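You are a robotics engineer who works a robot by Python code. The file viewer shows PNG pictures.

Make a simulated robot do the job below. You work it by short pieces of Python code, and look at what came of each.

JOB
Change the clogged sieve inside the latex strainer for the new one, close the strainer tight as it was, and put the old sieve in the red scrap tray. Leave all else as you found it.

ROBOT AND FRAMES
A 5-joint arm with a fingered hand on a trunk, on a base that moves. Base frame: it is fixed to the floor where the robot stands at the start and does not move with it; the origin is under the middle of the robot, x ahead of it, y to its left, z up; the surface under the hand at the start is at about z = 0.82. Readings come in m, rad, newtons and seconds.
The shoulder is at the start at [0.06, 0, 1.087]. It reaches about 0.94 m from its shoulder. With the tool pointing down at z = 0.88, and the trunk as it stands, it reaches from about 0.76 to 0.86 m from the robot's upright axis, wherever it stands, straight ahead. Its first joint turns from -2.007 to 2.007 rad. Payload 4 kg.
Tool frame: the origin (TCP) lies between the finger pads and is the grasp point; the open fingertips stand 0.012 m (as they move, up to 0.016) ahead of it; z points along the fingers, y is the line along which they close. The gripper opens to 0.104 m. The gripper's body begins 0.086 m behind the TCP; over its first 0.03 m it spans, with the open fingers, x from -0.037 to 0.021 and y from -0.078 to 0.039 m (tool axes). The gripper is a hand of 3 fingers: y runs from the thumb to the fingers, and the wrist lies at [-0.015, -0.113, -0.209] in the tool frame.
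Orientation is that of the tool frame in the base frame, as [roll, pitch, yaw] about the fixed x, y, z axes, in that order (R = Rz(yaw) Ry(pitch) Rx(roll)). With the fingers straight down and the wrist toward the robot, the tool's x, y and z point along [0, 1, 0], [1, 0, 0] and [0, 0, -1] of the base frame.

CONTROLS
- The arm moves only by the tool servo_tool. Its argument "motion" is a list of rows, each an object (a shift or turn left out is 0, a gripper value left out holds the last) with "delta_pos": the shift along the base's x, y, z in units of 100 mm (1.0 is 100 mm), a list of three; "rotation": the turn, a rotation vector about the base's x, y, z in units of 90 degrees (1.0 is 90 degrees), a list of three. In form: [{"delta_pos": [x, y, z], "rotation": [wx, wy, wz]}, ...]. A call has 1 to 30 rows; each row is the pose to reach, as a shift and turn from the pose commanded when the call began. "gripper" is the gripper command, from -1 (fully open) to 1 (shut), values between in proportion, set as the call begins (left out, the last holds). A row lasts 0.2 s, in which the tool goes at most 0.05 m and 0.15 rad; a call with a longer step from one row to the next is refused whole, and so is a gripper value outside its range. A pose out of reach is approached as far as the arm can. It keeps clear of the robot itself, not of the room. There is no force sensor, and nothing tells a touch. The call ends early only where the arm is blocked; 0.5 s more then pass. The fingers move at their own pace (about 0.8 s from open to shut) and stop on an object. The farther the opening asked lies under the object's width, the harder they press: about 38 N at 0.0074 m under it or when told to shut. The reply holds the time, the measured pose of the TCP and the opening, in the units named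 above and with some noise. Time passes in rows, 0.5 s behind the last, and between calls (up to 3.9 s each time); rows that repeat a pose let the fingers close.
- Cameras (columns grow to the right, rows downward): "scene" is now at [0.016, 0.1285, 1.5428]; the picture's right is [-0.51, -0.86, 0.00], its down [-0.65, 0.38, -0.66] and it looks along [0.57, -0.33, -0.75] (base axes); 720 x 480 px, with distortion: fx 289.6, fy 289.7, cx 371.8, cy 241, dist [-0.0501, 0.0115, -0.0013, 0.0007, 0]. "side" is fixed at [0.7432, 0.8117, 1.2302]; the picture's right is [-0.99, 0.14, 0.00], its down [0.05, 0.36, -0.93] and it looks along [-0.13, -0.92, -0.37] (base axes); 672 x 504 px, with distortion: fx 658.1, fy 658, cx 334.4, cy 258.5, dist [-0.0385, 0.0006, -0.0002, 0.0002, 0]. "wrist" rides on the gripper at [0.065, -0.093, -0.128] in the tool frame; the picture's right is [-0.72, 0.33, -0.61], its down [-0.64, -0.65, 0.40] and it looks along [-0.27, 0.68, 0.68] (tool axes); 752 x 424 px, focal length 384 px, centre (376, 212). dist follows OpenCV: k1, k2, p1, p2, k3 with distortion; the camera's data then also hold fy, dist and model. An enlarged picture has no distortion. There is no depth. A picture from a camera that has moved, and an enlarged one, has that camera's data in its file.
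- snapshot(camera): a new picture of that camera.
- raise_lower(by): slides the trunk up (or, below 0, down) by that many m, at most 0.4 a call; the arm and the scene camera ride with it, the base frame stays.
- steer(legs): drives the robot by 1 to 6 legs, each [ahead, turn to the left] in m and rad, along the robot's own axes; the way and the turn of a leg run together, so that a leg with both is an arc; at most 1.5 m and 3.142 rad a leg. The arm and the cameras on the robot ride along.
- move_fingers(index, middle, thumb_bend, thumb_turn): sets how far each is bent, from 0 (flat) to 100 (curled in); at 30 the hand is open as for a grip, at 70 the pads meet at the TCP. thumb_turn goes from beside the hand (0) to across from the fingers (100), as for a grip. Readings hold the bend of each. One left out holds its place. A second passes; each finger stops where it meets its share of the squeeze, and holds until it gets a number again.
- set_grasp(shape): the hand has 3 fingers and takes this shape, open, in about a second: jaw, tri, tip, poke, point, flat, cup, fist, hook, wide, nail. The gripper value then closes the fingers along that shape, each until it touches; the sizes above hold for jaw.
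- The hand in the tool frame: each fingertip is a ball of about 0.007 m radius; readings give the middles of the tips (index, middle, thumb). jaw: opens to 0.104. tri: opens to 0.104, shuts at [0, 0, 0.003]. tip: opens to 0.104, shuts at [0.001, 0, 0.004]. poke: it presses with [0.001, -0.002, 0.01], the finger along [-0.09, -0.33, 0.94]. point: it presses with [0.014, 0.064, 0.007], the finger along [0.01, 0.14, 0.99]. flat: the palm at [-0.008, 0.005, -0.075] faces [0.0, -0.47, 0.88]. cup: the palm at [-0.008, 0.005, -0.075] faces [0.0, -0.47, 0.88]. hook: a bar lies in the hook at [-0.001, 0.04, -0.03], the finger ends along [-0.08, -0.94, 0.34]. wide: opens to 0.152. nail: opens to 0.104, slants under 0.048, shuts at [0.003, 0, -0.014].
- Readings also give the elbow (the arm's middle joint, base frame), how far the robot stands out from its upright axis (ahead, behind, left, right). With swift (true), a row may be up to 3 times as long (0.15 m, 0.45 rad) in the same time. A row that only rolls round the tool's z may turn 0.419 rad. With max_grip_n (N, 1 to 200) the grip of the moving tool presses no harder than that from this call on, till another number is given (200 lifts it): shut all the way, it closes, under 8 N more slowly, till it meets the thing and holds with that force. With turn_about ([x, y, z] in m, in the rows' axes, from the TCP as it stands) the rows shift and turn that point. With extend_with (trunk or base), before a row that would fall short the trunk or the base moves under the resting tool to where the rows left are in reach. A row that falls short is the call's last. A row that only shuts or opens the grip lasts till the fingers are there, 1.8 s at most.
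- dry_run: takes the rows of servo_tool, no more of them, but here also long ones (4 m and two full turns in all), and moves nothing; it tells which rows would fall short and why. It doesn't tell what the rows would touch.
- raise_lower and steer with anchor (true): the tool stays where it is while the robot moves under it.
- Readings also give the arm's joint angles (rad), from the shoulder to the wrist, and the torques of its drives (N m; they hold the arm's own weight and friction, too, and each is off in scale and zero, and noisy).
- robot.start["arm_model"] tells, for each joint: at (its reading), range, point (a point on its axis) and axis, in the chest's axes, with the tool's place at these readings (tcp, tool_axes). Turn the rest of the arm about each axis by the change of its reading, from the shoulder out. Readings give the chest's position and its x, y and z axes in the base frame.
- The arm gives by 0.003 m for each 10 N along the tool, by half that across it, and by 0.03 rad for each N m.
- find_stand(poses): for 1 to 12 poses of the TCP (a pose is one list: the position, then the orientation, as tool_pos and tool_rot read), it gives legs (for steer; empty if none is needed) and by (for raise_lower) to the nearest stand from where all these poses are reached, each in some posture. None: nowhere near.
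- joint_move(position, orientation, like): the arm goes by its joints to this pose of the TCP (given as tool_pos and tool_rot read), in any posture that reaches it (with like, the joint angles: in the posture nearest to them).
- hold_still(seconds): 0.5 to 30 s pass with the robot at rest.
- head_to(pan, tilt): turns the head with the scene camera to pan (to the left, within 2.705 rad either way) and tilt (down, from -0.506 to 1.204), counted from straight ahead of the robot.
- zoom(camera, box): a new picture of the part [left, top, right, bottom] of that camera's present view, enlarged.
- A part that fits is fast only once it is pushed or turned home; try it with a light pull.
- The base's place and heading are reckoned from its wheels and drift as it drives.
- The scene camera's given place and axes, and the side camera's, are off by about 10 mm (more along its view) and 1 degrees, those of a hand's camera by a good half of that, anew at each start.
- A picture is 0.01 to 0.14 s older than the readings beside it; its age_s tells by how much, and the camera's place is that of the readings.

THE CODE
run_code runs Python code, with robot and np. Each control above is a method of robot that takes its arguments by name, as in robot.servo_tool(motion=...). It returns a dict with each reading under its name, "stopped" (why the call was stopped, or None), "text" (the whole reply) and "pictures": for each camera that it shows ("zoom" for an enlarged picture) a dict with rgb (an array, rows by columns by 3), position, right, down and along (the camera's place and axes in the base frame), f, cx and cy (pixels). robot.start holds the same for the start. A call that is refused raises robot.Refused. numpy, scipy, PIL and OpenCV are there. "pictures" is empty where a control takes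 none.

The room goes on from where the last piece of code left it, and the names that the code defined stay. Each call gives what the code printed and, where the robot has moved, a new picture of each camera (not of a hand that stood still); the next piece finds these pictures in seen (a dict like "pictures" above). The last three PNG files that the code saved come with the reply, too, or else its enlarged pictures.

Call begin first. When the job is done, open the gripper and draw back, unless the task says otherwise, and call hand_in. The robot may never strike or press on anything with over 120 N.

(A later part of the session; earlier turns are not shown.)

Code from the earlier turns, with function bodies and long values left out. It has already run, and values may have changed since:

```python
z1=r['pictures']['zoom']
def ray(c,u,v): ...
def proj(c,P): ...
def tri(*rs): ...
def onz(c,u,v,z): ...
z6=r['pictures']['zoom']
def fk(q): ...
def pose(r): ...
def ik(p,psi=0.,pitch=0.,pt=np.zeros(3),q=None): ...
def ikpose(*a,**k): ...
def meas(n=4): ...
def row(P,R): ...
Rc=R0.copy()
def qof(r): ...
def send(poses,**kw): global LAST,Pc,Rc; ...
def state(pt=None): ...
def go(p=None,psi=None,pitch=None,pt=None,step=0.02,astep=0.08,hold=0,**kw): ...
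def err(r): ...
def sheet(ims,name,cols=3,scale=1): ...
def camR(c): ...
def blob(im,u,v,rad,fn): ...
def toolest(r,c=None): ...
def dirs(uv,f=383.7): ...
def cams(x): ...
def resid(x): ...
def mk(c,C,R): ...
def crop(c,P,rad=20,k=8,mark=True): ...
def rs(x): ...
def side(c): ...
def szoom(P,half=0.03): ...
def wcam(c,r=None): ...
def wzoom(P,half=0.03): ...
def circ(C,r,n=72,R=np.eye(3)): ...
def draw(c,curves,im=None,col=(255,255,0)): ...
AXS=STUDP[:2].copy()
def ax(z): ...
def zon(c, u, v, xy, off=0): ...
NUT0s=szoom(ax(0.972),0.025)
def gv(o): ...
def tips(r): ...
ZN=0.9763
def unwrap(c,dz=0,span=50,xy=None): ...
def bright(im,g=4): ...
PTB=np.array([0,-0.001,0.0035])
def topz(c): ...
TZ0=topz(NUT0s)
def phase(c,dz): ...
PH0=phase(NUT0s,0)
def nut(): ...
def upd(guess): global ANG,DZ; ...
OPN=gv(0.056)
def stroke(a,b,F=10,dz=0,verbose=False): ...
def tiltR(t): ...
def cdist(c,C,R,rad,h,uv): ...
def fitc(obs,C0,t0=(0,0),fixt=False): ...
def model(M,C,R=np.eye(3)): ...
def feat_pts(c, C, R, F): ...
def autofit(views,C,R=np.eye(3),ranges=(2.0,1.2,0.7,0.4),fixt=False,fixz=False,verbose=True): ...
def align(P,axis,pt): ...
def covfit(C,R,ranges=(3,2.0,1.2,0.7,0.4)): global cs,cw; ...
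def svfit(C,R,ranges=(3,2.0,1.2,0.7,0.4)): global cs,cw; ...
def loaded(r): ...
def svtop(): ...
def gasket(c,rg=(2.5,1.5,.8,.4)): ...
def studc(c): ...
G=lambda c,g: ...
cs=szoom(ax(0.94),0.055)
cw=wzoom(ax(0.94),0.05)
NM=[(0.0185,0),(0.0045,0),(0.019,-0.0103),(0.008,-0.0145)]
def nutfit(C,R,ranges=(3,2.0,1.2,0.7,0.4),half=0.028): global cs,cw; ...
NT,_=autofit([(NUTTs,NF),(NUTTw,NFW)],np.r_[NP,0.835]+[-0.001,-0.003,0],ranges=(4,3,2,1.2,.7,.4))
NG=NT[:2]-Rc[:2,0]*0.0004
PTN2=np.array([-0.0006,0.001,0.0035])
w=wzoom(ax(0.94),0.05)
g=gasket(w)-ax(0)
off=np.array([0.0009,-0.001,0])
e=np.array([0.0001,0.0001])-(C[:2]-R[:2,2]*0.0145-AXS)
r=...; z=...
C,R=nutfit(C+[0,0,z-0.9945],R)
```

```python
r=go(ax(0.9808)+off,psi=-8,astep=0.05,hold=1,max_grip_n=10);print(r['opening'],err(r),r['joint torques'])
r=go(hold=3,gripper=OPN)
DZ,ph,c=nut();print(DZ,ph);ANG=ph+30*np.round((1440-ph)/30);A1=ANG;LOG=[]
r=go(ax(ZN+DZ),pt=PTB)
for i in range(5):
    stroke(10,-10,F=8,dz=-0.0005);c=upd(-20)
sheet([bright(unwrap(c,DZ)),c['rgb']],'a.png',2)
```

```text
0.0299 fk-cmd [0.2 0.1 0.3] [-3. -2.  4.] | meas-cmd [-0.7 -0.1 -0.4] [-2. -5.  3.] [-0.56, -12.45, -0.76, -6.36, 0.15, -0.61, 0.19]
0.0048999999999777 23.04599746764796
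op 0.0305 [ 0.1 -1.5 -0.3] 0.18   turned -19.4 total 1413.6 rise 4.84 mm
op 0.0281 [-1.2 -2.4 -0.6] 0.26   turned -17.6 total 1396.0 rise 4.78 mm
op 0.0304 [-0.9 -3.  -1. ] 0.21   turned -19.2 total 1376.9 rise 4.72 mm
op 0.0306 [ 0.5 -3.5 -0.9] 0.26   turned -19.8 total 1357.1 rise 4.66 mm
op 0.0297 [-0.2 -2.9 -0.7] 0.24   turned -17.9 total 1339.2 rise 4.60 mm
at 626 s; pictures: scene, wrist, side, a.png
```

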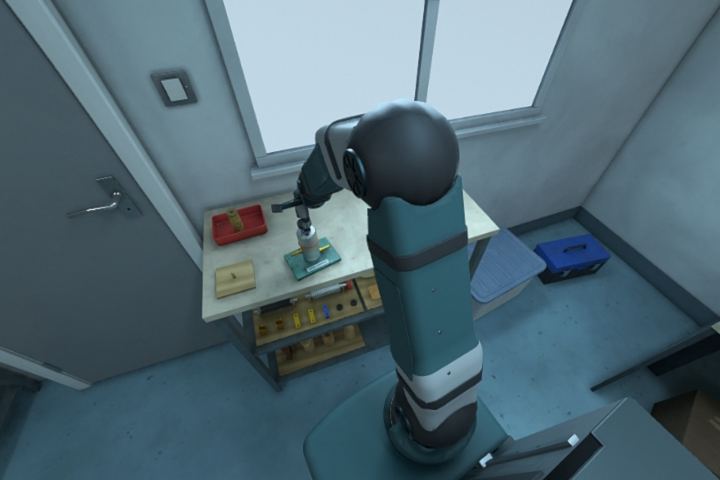

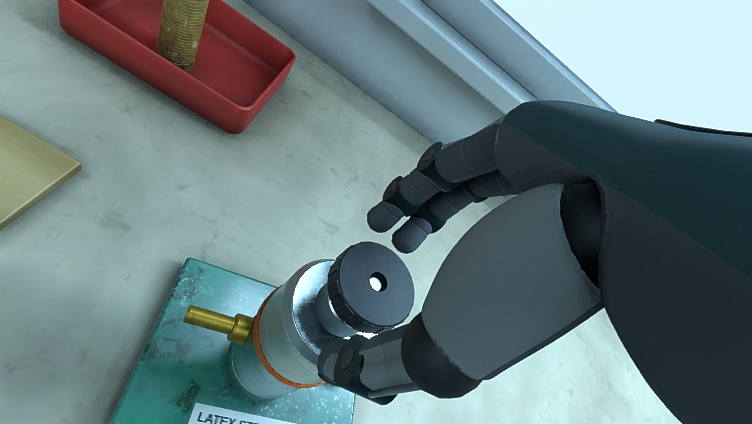

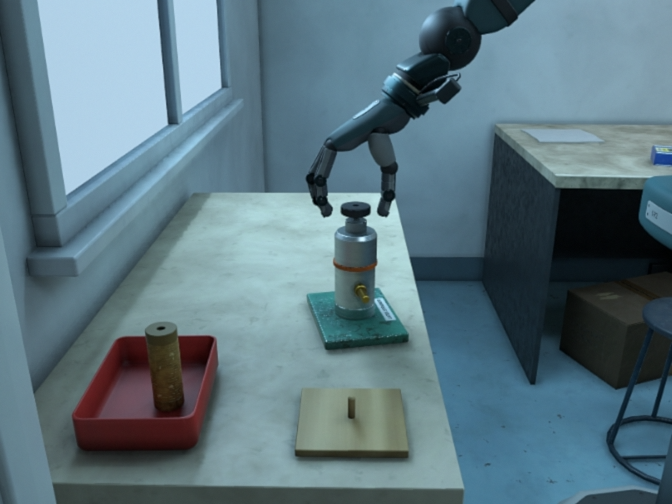

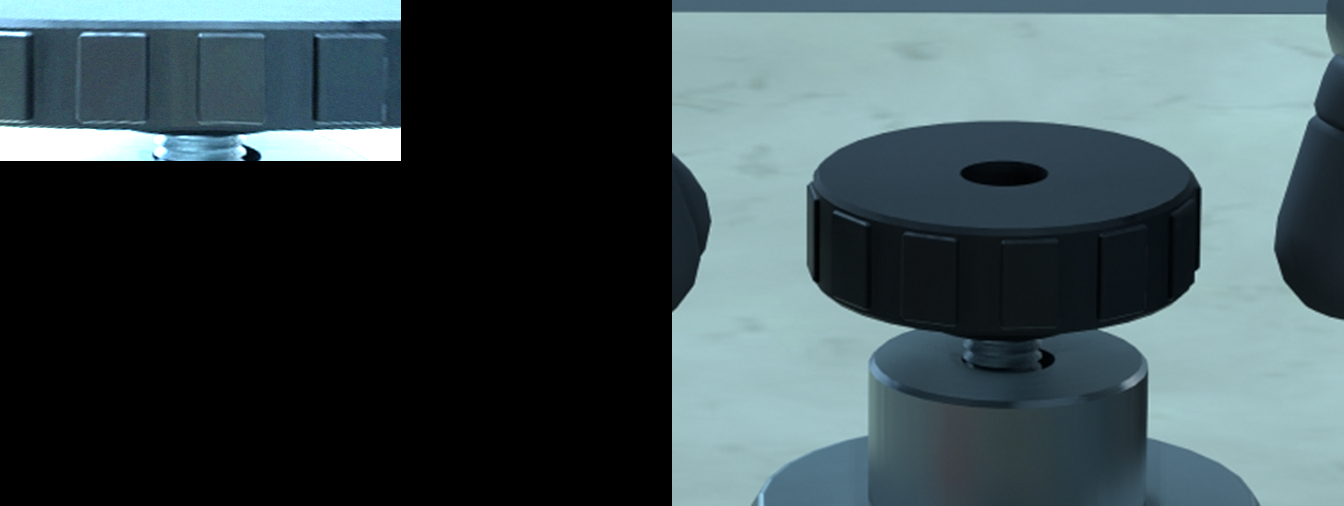

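```python
for i in range(19):
    stroke(18,-18,F=10);c=upd(-36)
    if abs(DZ-(ANG/360*0.00125-0.00005))>0.0002 or DZ<0.0005: break
```

```text
op 0.029 [-1.1 -3.6 -1.3] 0.2   turned -34.8 total 1304.4 rise 4.46 mm
op 0.0273 [ 0.8 -3.2  1.4] 0.17   turned -35.7 total 1268.7 rise 4.34 mm
op 0.0298 [ 1.8 -2.3 -0.1] 0.12   turned -37.6 total 1231.1 rise 4.22 mm
op 0.0287 [ 0.4 -2.8 -1. ] 0.25   turned -36.0 total 1195.1 rise 4.10 mm
op 0.0301 [ 1.4 -2.6 -0.6] 0.26   turned -36.1 total 1159.0 rise 3.96 mm
op 0.0299 [ 0.2 -1.8 -0.5] 0.24   turned -34.6 total 1124.4 rise 3.84 mm
op 0.0307 [ 1.6 -3.2 -0.7] 0.14   turned -33.4 total 1091.0 rise 3.72 mm
op 0.0302 [ 1.8 -1.7 -0. ] 0.15   turned -35.8 total 1055.2 rise 3.60 mm
op 0.0294 [ 1.  -2.2 -0.3] 0.25   turned -38.5 total 1016.7 rise 3.46 mm
op 0.0301 [ 2.6 -0.4  1.4] 0.12   turned -35.8 total 980.8 rise 3.34 mm
op 0.0316 [ 0.7 -2.6 -1.1] 0.16   turned -35.1 total 945.7 rise 3.20 mm
op 0.0304 [ 1.6 -1.6 -0.3] 0.2   turned -34.2 total 911.5 rise 3.10 mm
op 0.0277 [ 2.1 -2.   0.6] 0.12   turned -35.7 total 875.8 rise 2.98 mm
op 0.0294 [ 1.4 -2.1  0.2] 0.16   turned -37.1 total 838.7 rise 2.84 mm
op 0.0296 [ 1.7 -1.3 -0.2] 0.21   turned -37.9 total 800.8 rise 2.72 mm
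op 0.0292 [ 1.5 -1.3  0.4] 0.14   turned -35.7 total 765.1 rise 2.60 mm
op 0.0287 [ 0.9 -2.4  0.4] 0.25   turned -34.2 total 730.9 rise 2.46 mm
op 0.0284 [ 1.4 -1.1  0.4] 0.12   turned -35.0 total 695.9 rise 2.36 mm
op 0.0299 [ 1.4 -2.5 -0.1] 0.24   turned -37.1 total 658.8 rise 2.22 mm
at 767 s; pictures: scene, wrist, side, 714_zoom.png, 719_zoom.png, 724_zoom.png
```

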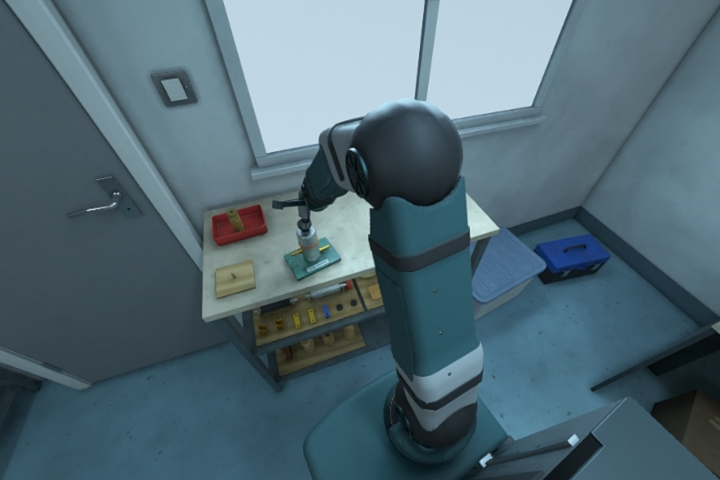

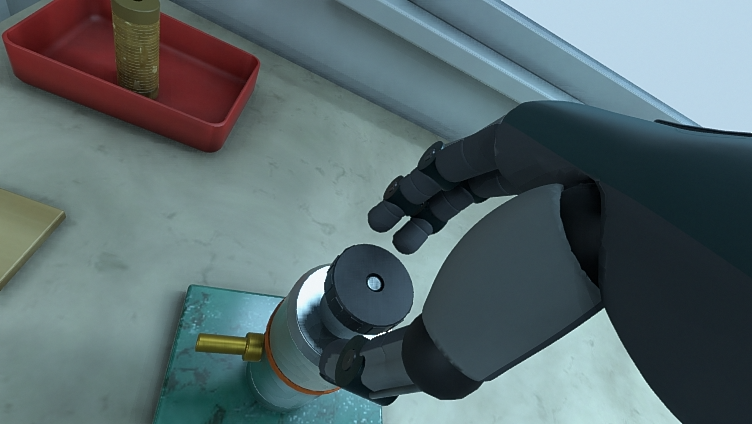

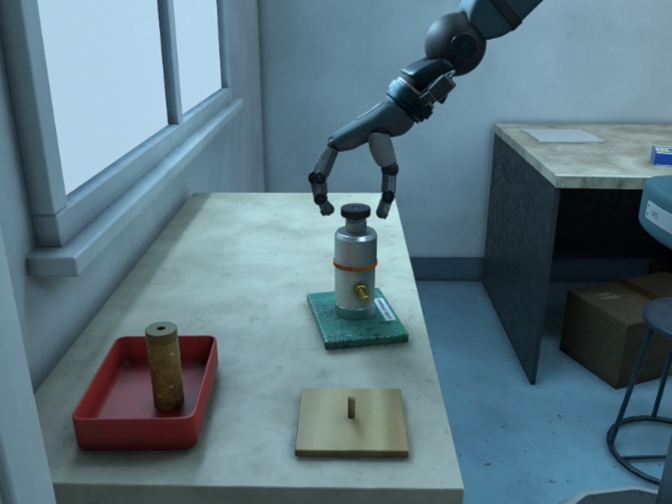

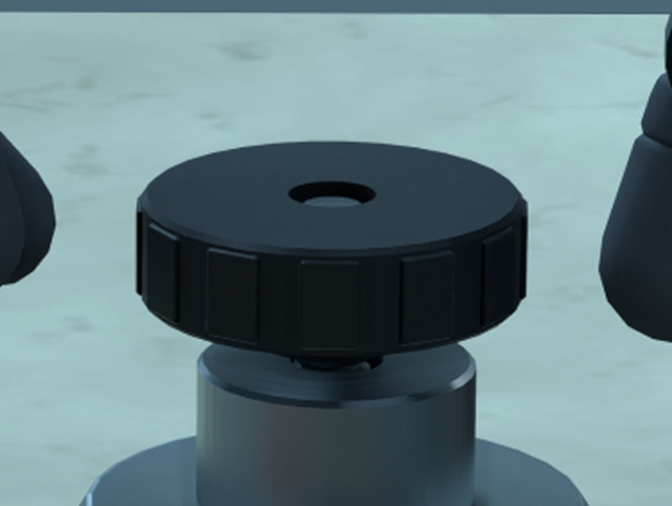

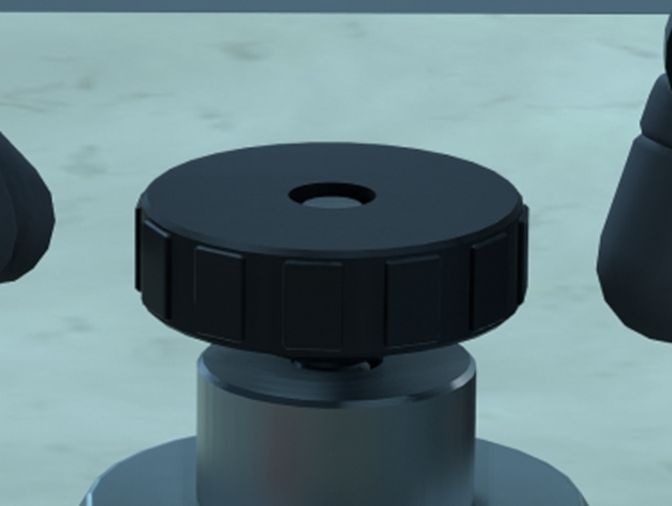

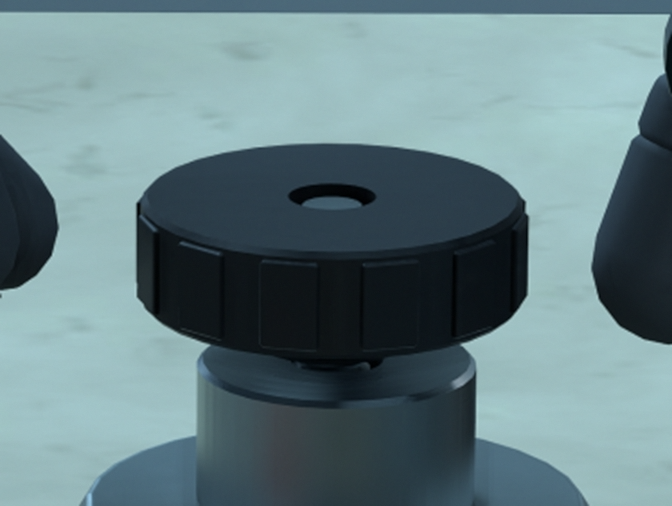

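```python
for i in range(19):
    if abs(DZ-(ANG/360*0.00125-0.00005))>0.0002 or DZ<0.0004: break
    stroke(18,-18,F=10);c=upd(-36)
sheet([bright(unwrap(c,DZ)),c['rgb']],'a.png',2)
```

```text
op 0.0301 [ 2.4 -2.4 -0.8] 0.16   turned -39.8 total 619.0 rise 2.08 mm
op 0.0288 [-0.4 -1.8 -0.2] 0.31   turned -35.9 total 583.1 rise 1.96 mm
op 0.0277 [ 2.3 -2.6  0.1] 0.27   turned -36.0 total 547.0 rise 1.84 mm
op 0.0302 [ 1.1 -3.1 -0.8] 0.23   turned -38.7 total 508.3 rise 1.68 mm
op 0.0308 [ 1.8 -1.6  0.1] 0.22   turned -37.9 total 470.4 rise 1.58 mm
op 0.0302 [-0.1 -2.2 -2.7] 0.24   turned -35.9 total 434.5 rise 1.44 mm
op 0.0314 [ 0.7 -2.9 -0.5] 0.2   turned -36.9 total 397.6 rise 1.30 mm
op 0.0308 [ 1.9 -1.2  0.8] 0.2   turned -35.9 total 361.7 rise 1.20 mm
op 0.0292 [ 1.  -2.1 -0.4] 0.24   turned -36.3 total 325.4 rise 1.06 mm
op 0.0305 [ 1.7 -1.5 -0.4] 0.29   turned -36.1 total 289.3 rise 0.94 mm
op 0.0285 [ 1.6 -3.   0.2] 0.21   turned -34.3 total 255.1 rise 0.82 mm
op 0.0313 [ 1.  -1.3  0.9] 0.11   turned -35.9 total 219.2 rise 0.70 mm
op 0.0296 [ 1.3 -2.5 -0.2] 0.36   turned -38.3 total 180.9 rise 0.54 mm
op 0.0285 [ 0.2 -4.  -1.5] 0.26   turned -37.1 total 143.8 rise 0.44 mm
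op 0.0314 [ 2.5 -1.7  1.2] 0.27   turned -36.8 total 107.0 rise 0.30 mm
at 879 s; pictures: scene, wrist, side, a.png
```

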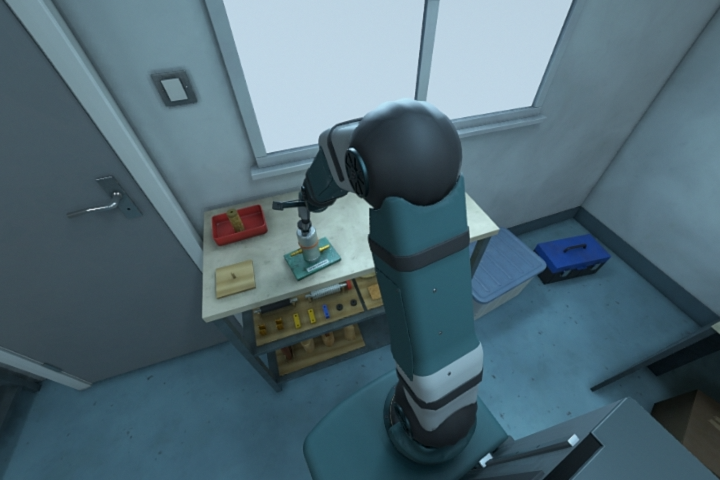

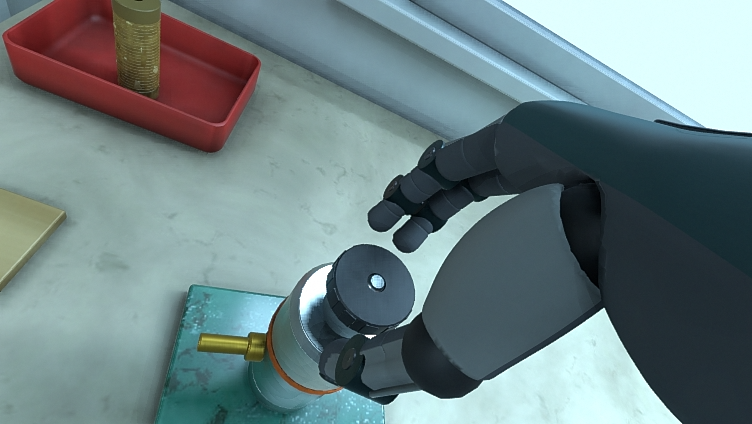

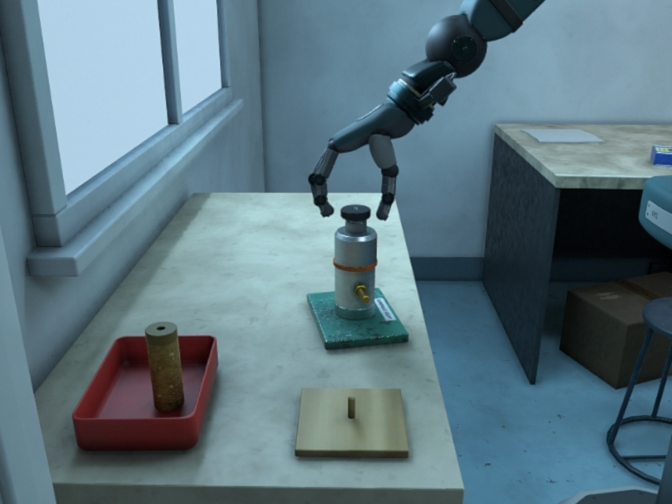

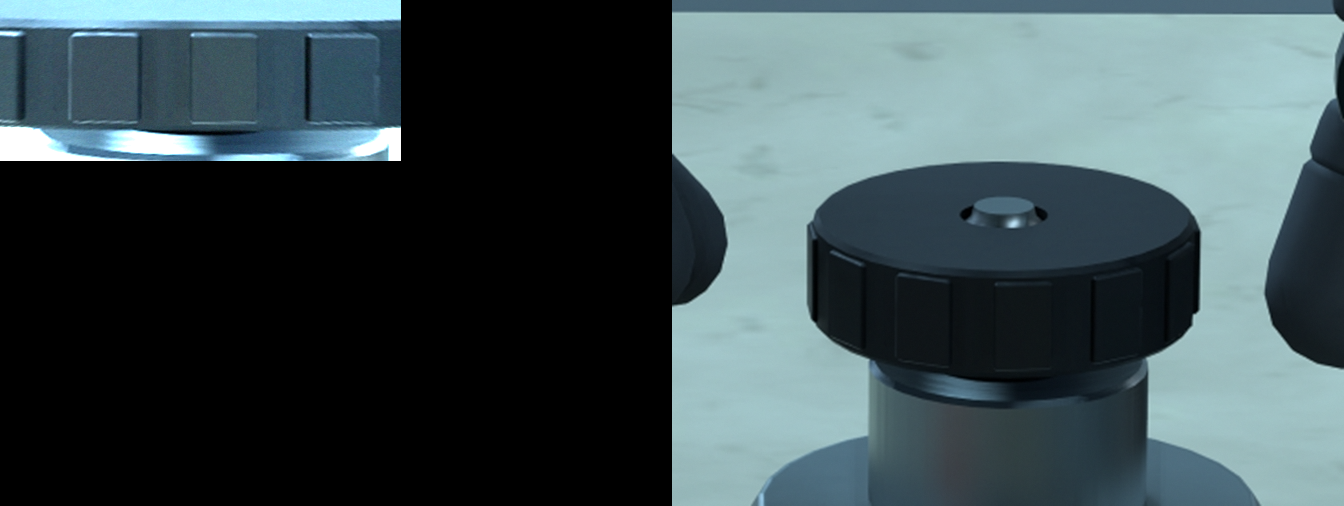

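```python
def tstroke(a,b,F,n=3):
    go(ax(ZN+DZ+0.0004),psi=a,astep=0.13,hold=0,gripper=OPN)
    r=go(hold=4,gripper=1,max_grip_n=F);out=[r['joint torques'][-1]]
    for ps in np.linspace(a,b,n+1)[1:]:
        r=go(psi=ps,astep=0.06,hold=1);out.append(r['joint torques'][-1])
    print('op',r['opening'],'tq7',out,'tq',r['joint torques'],end='')
    go(hold=2,gripper=OPN)
U=[bright(unwrap(NUT0s))]
for i in range(4):
    a0=ANG;tstroke(11,-11,20);c=upd(-12);U.append(bright(unwrap(c,DZ)))
    if a0-ANG<8: break
sheet([np.vstack(U),c['rgb']],'a.png',2)
```

```text
op 0.0293 tq7 [0.15, 0.18, 0.25, 0.24] tq [1.48, -14.67, -0.66, -7.25, 0.12, -1.37, 0.24]  turned -23.9 total 83.1 rise 0.22 mm
op 0.0282 tq7 [0.16, 0.19, 0.27, 0.26] tq [-0.13, -12.65, -0.28, -6.24, 0.13, -0.91, 0.26]  turned -23.0 total 60.1 rise 0.16 mm
op 0.0258 tq7 [0.24, 0.17, 0.3, 0.28] tq [0.36, -14.14, -0.44, -7.16, 0.12, -1.26, 0.28]  turned -25.6 total 34.5 rise 0.10 mm
op 0.0286 tq7 [0.13, 0.3, 0.37, 0.45] tq [-1.0, -14.77, -0.08, -7.9, 0.13, -1.64, 0.45]  turned -17.0 total 17.5 rise 0.04 mm
at 914 s; pictures: scene, wrist, side, a.png
```

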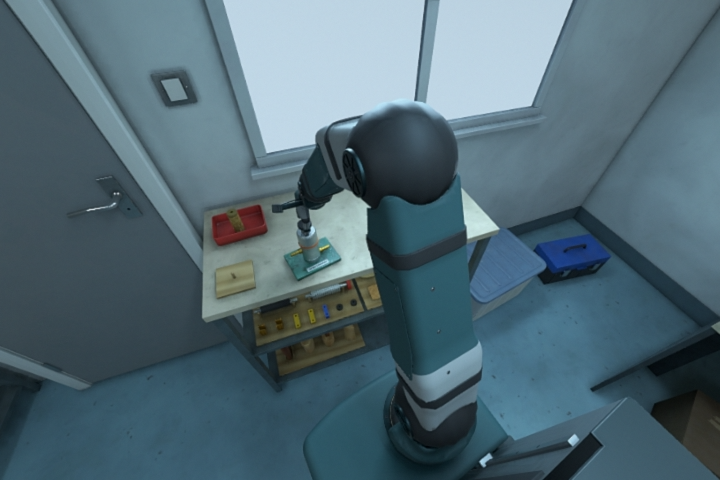

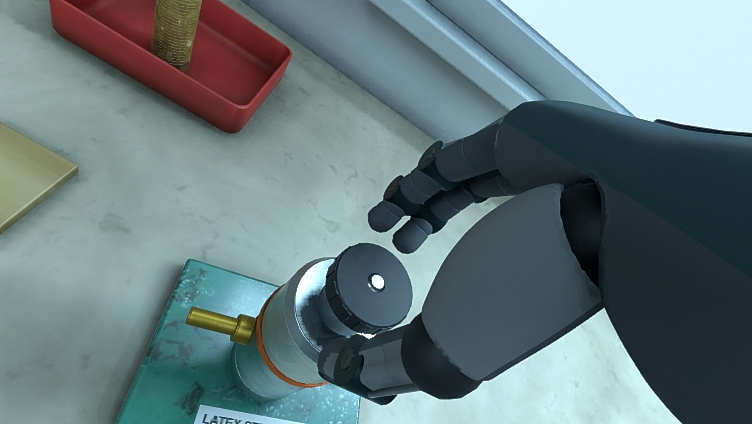

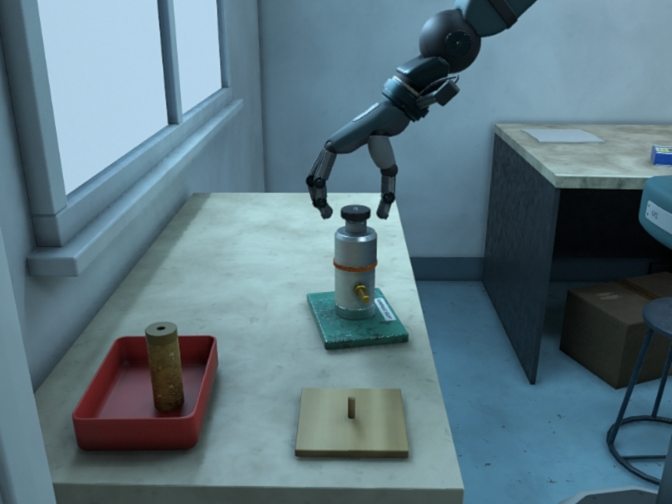

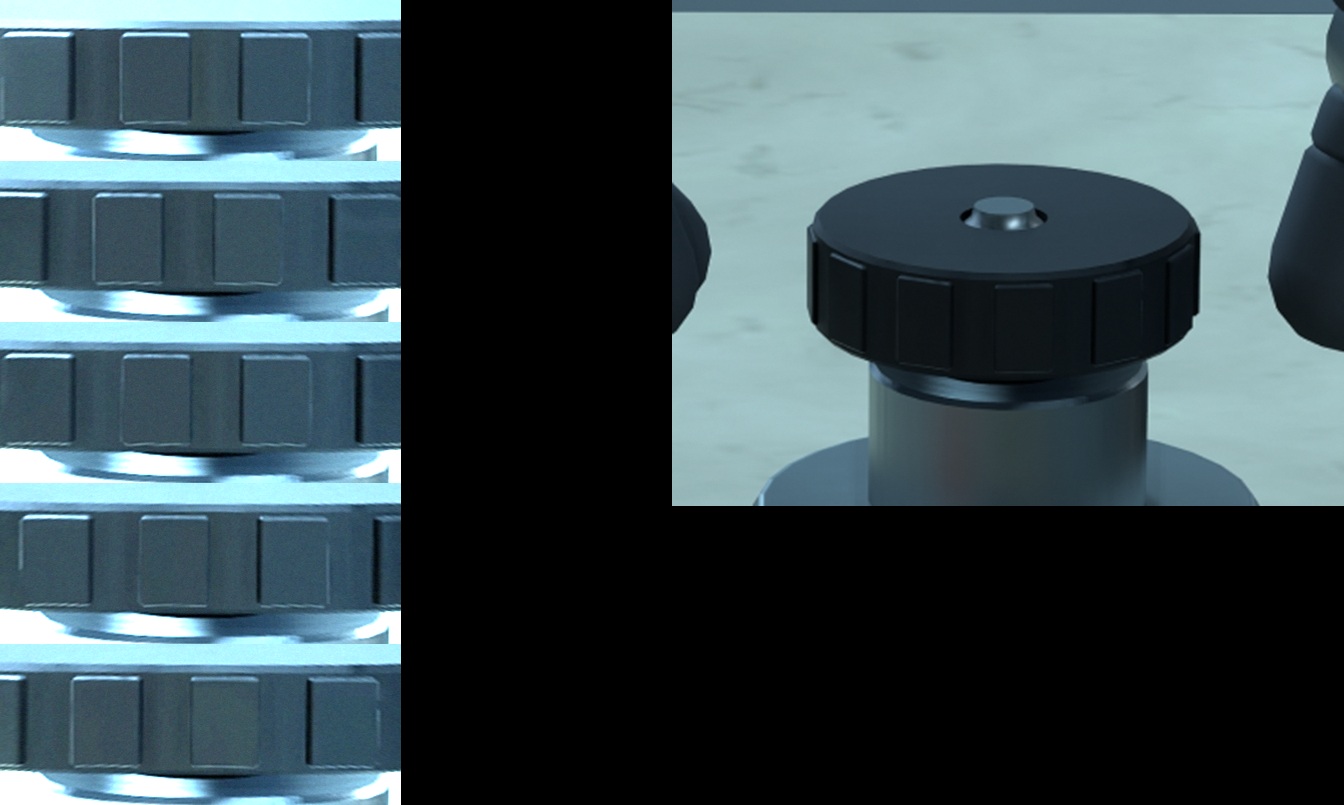

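```python
U=[bright(unwrap(NUT0s))]
tstroke(11,-11,30,n=4);c=upd(-10);U.append(bright(unwrap(c,DZ)))
sheet([np.vstack(U),c['rgb']],'a.png',2)
```

```text
op 0.0231 tq7 [0.11, 0.11, 0.32, 0.27, 0.36] tq [-0.37, -12.77, -0.42, -5.83, 0.11, -0.65, 0.36]  turned -21.4 total -3.8 rise -0.02 mm
at 923 s; pictures: scene, wrist, side, a.png
```

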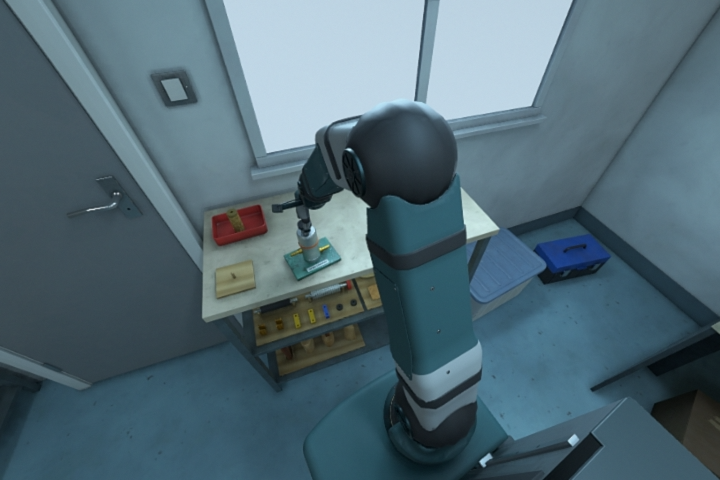

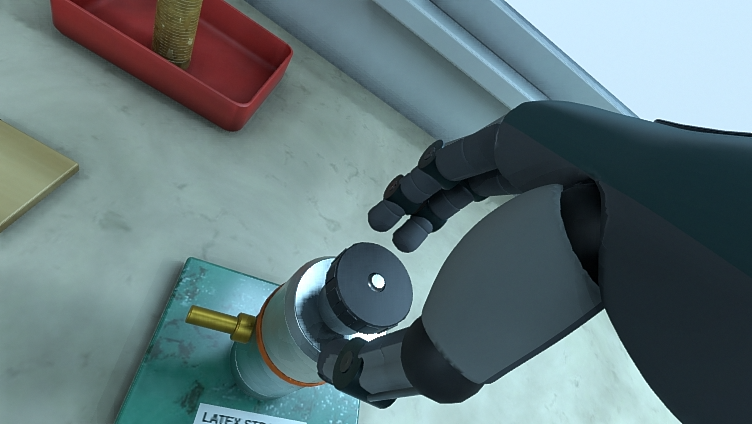

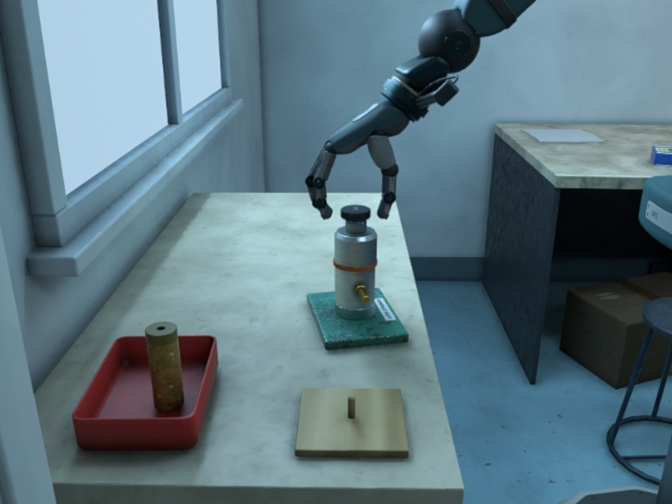

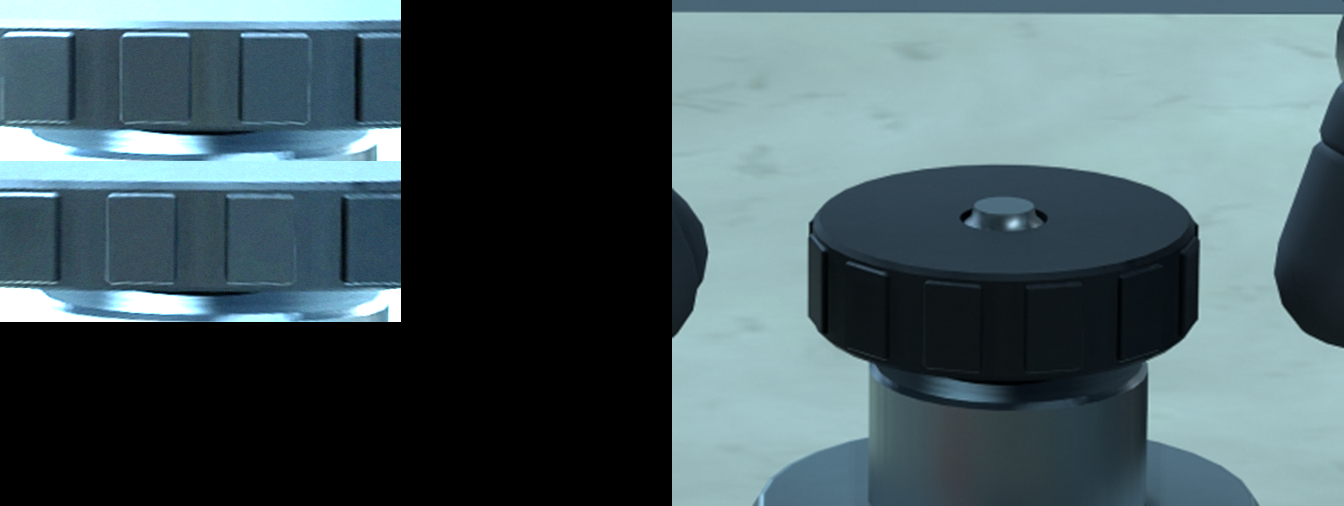

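```python
tstroke(4,-4,28,n=2);c=upd(-4)
r=go(ax(1.0),psi=0,step=0.01)
r=go([0.565,0.007,1.06],step=0.02,hold=3,gripper=-1)
E=szoom(ax(0.972),0.025);print('height vs start, mm',(topz(E)-TZ0)*1e3,'phase',(phase(E,0)-PH0+15)%30-15)
e1=robot.zoom(camera='side',box=[290,190,430,360])['pictures']['zoom']
sheet([NUT0s['rgb'],E['rgb'],z1['rgb'],e1['rgb']],'f1.png',2)
e6=robot.zoom(camera='scene',box=[195,180,375,320])['pictures']['zoom']
sheet([z6['rgb'],e6['rgb']],'f2.png',2)
```

```text
op 0.0262 tq7 [0.15, 0.15, 0.24] tq [1.31, -13.55, -0.49, -6.61, 0.12, -1.26, 0.24]  turned -0.7 total -4.5 rise -0.02 mm
height vs start, mm 0.0 phase -4.300247095340154
at 932 s; pictures: scene, wrist, side, f1.png, f2.png
```

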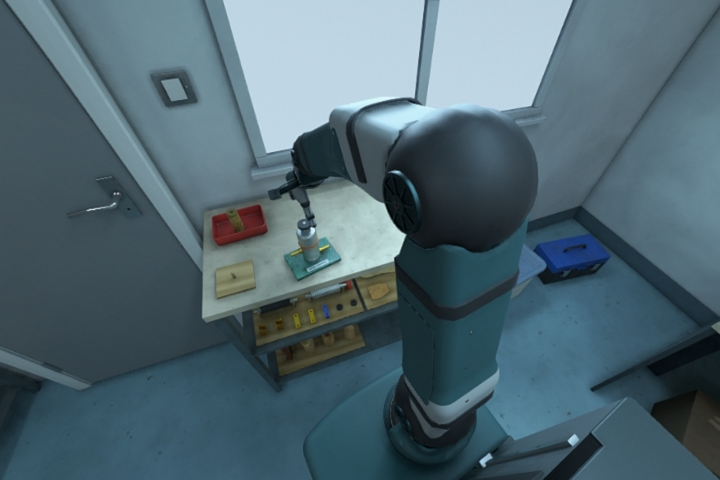

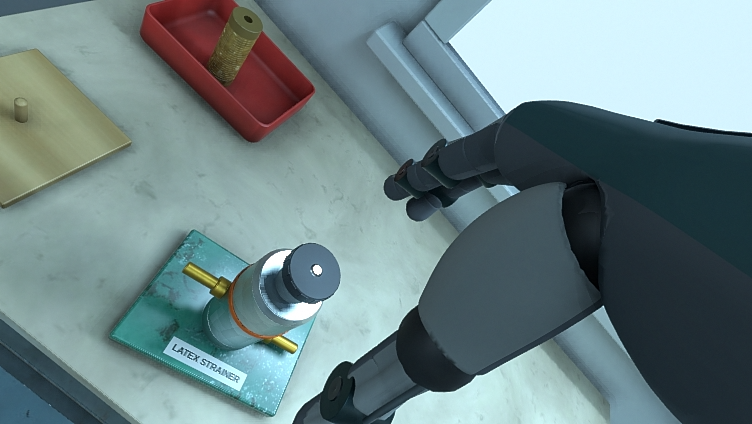

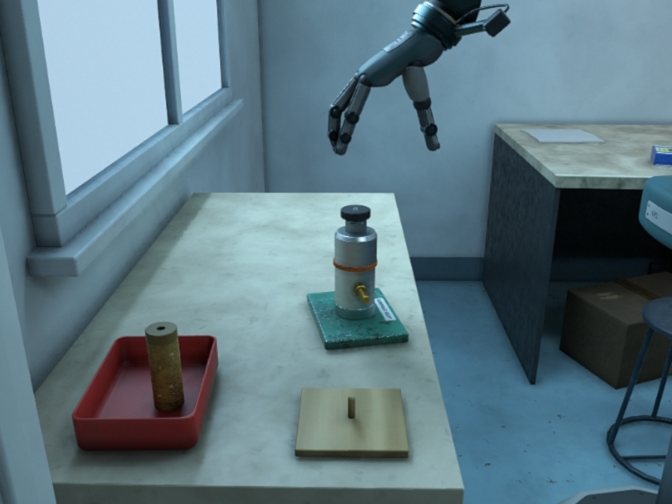

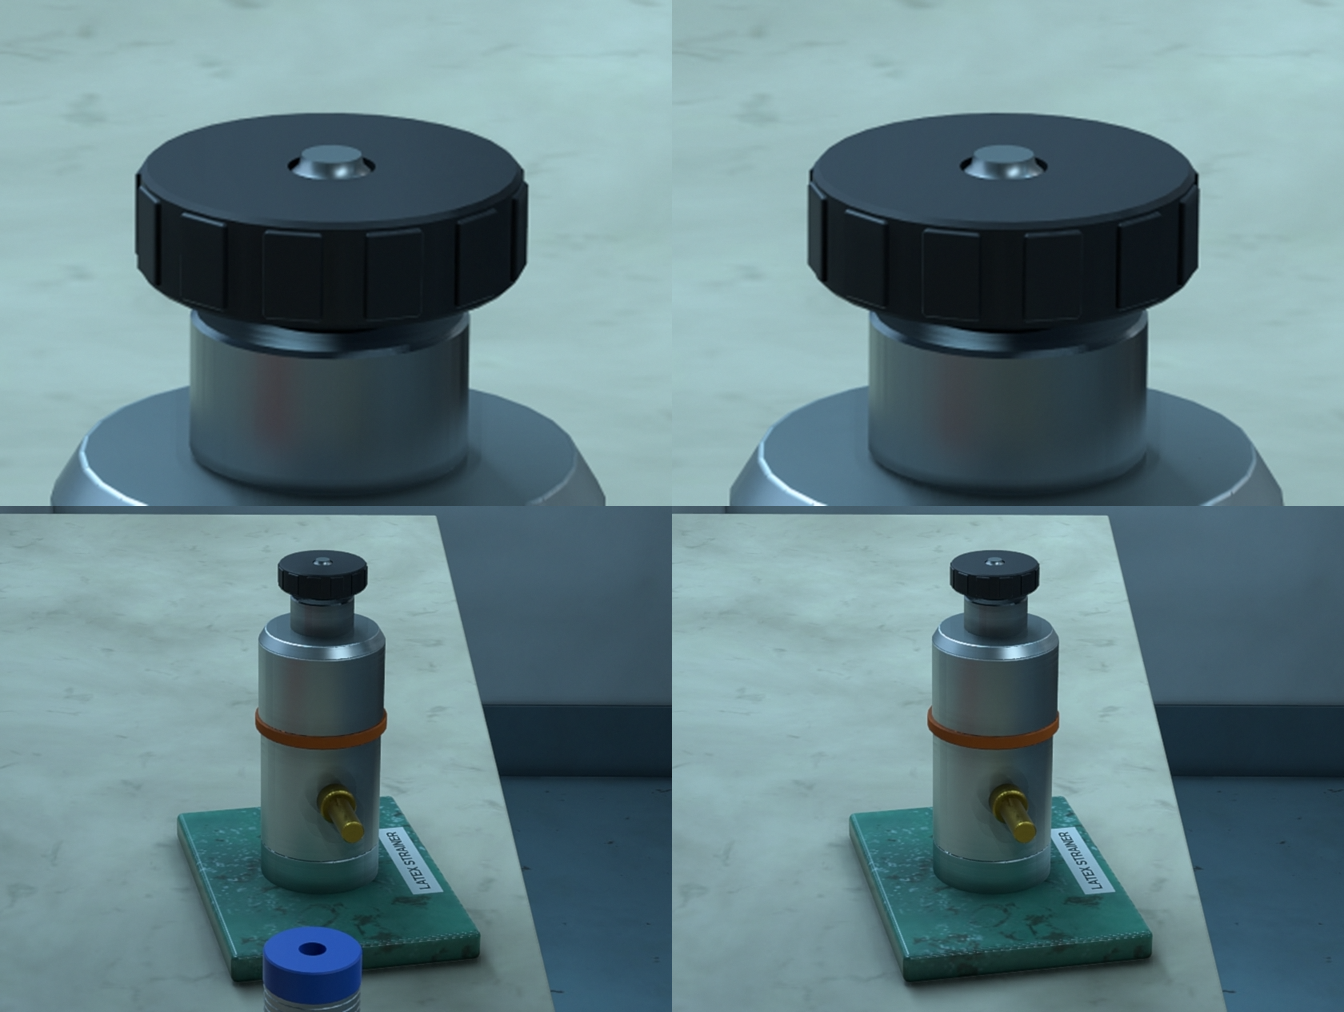

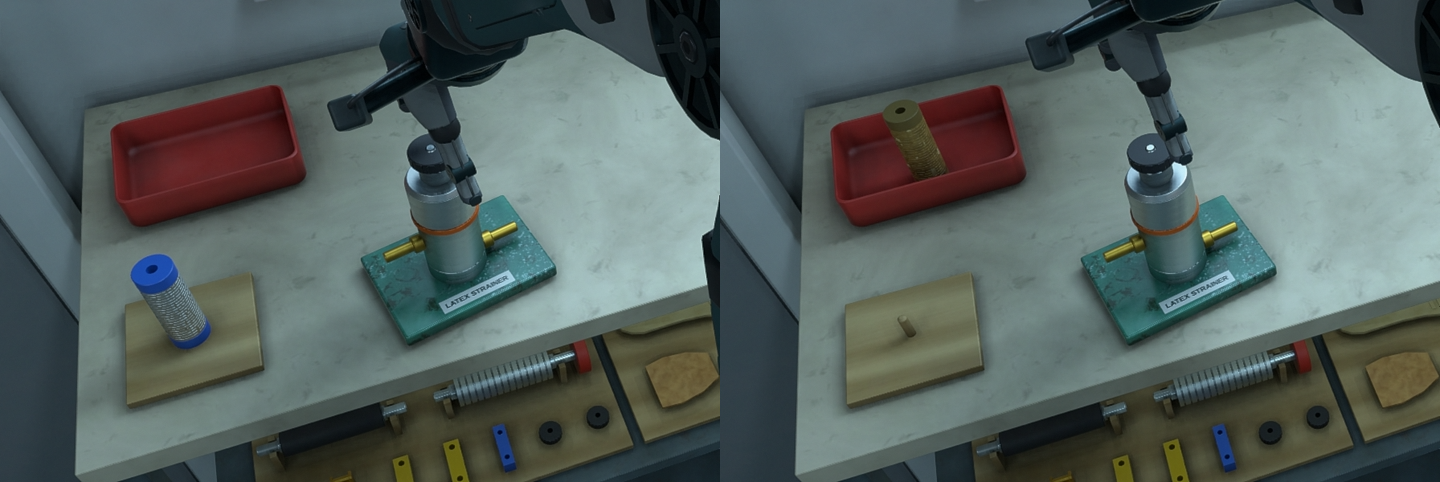

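```python
r=go([0.52,0.007,1.13],step=0.02,hold=5,gripper=-1);print(r['opening'],r['tool_pos'])
E=szoom(ax(0.972),0.025);print('height vs start, mm',(topz(E)-TZ0)*1e3,'phase',(phase(E,0)-PH0+15)%30-15)
```

```text
0.1016 [0.521, 0.0065, 1.1317]
height vs start, mm 0.0 phase -4.192747635875904
at 934 s; pictures: scene, wrist, side, 853_zoom.png
```

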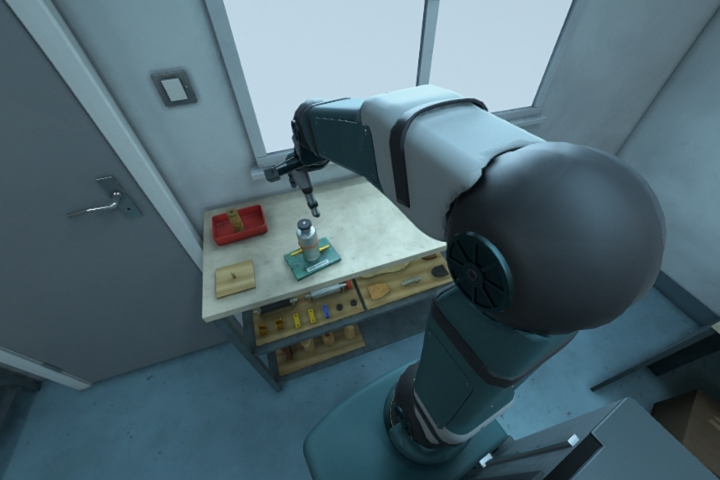

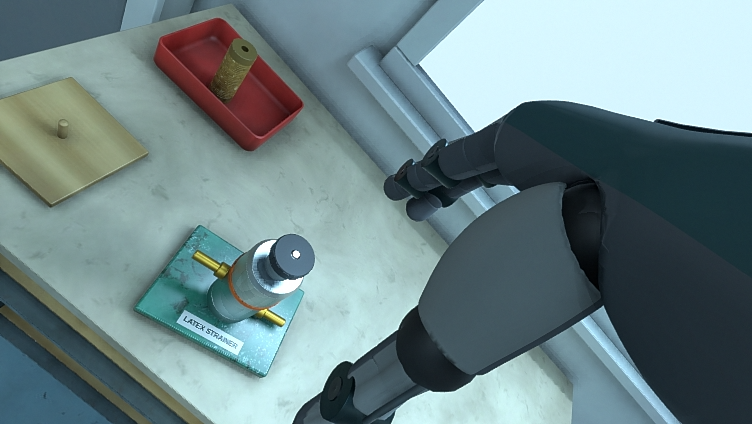

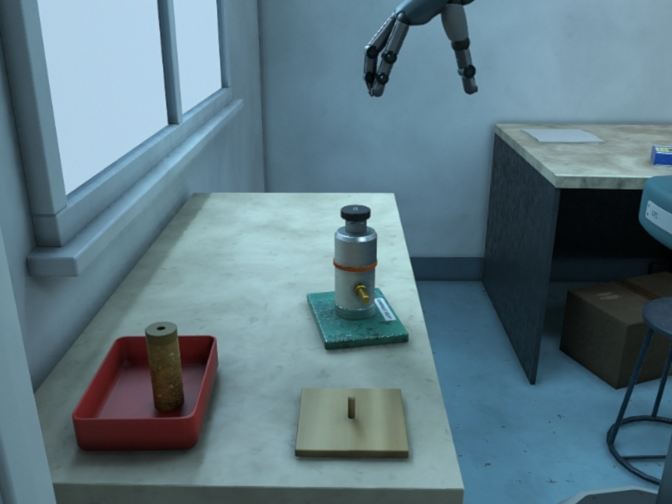

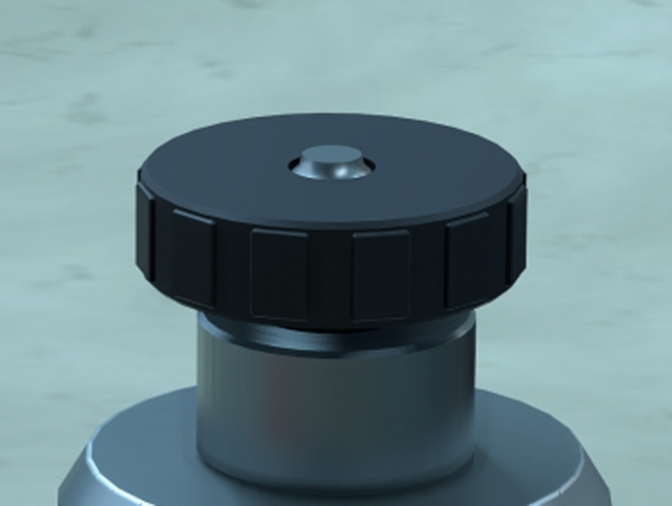

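Request:
hand_in()

```text
Handed in.
```

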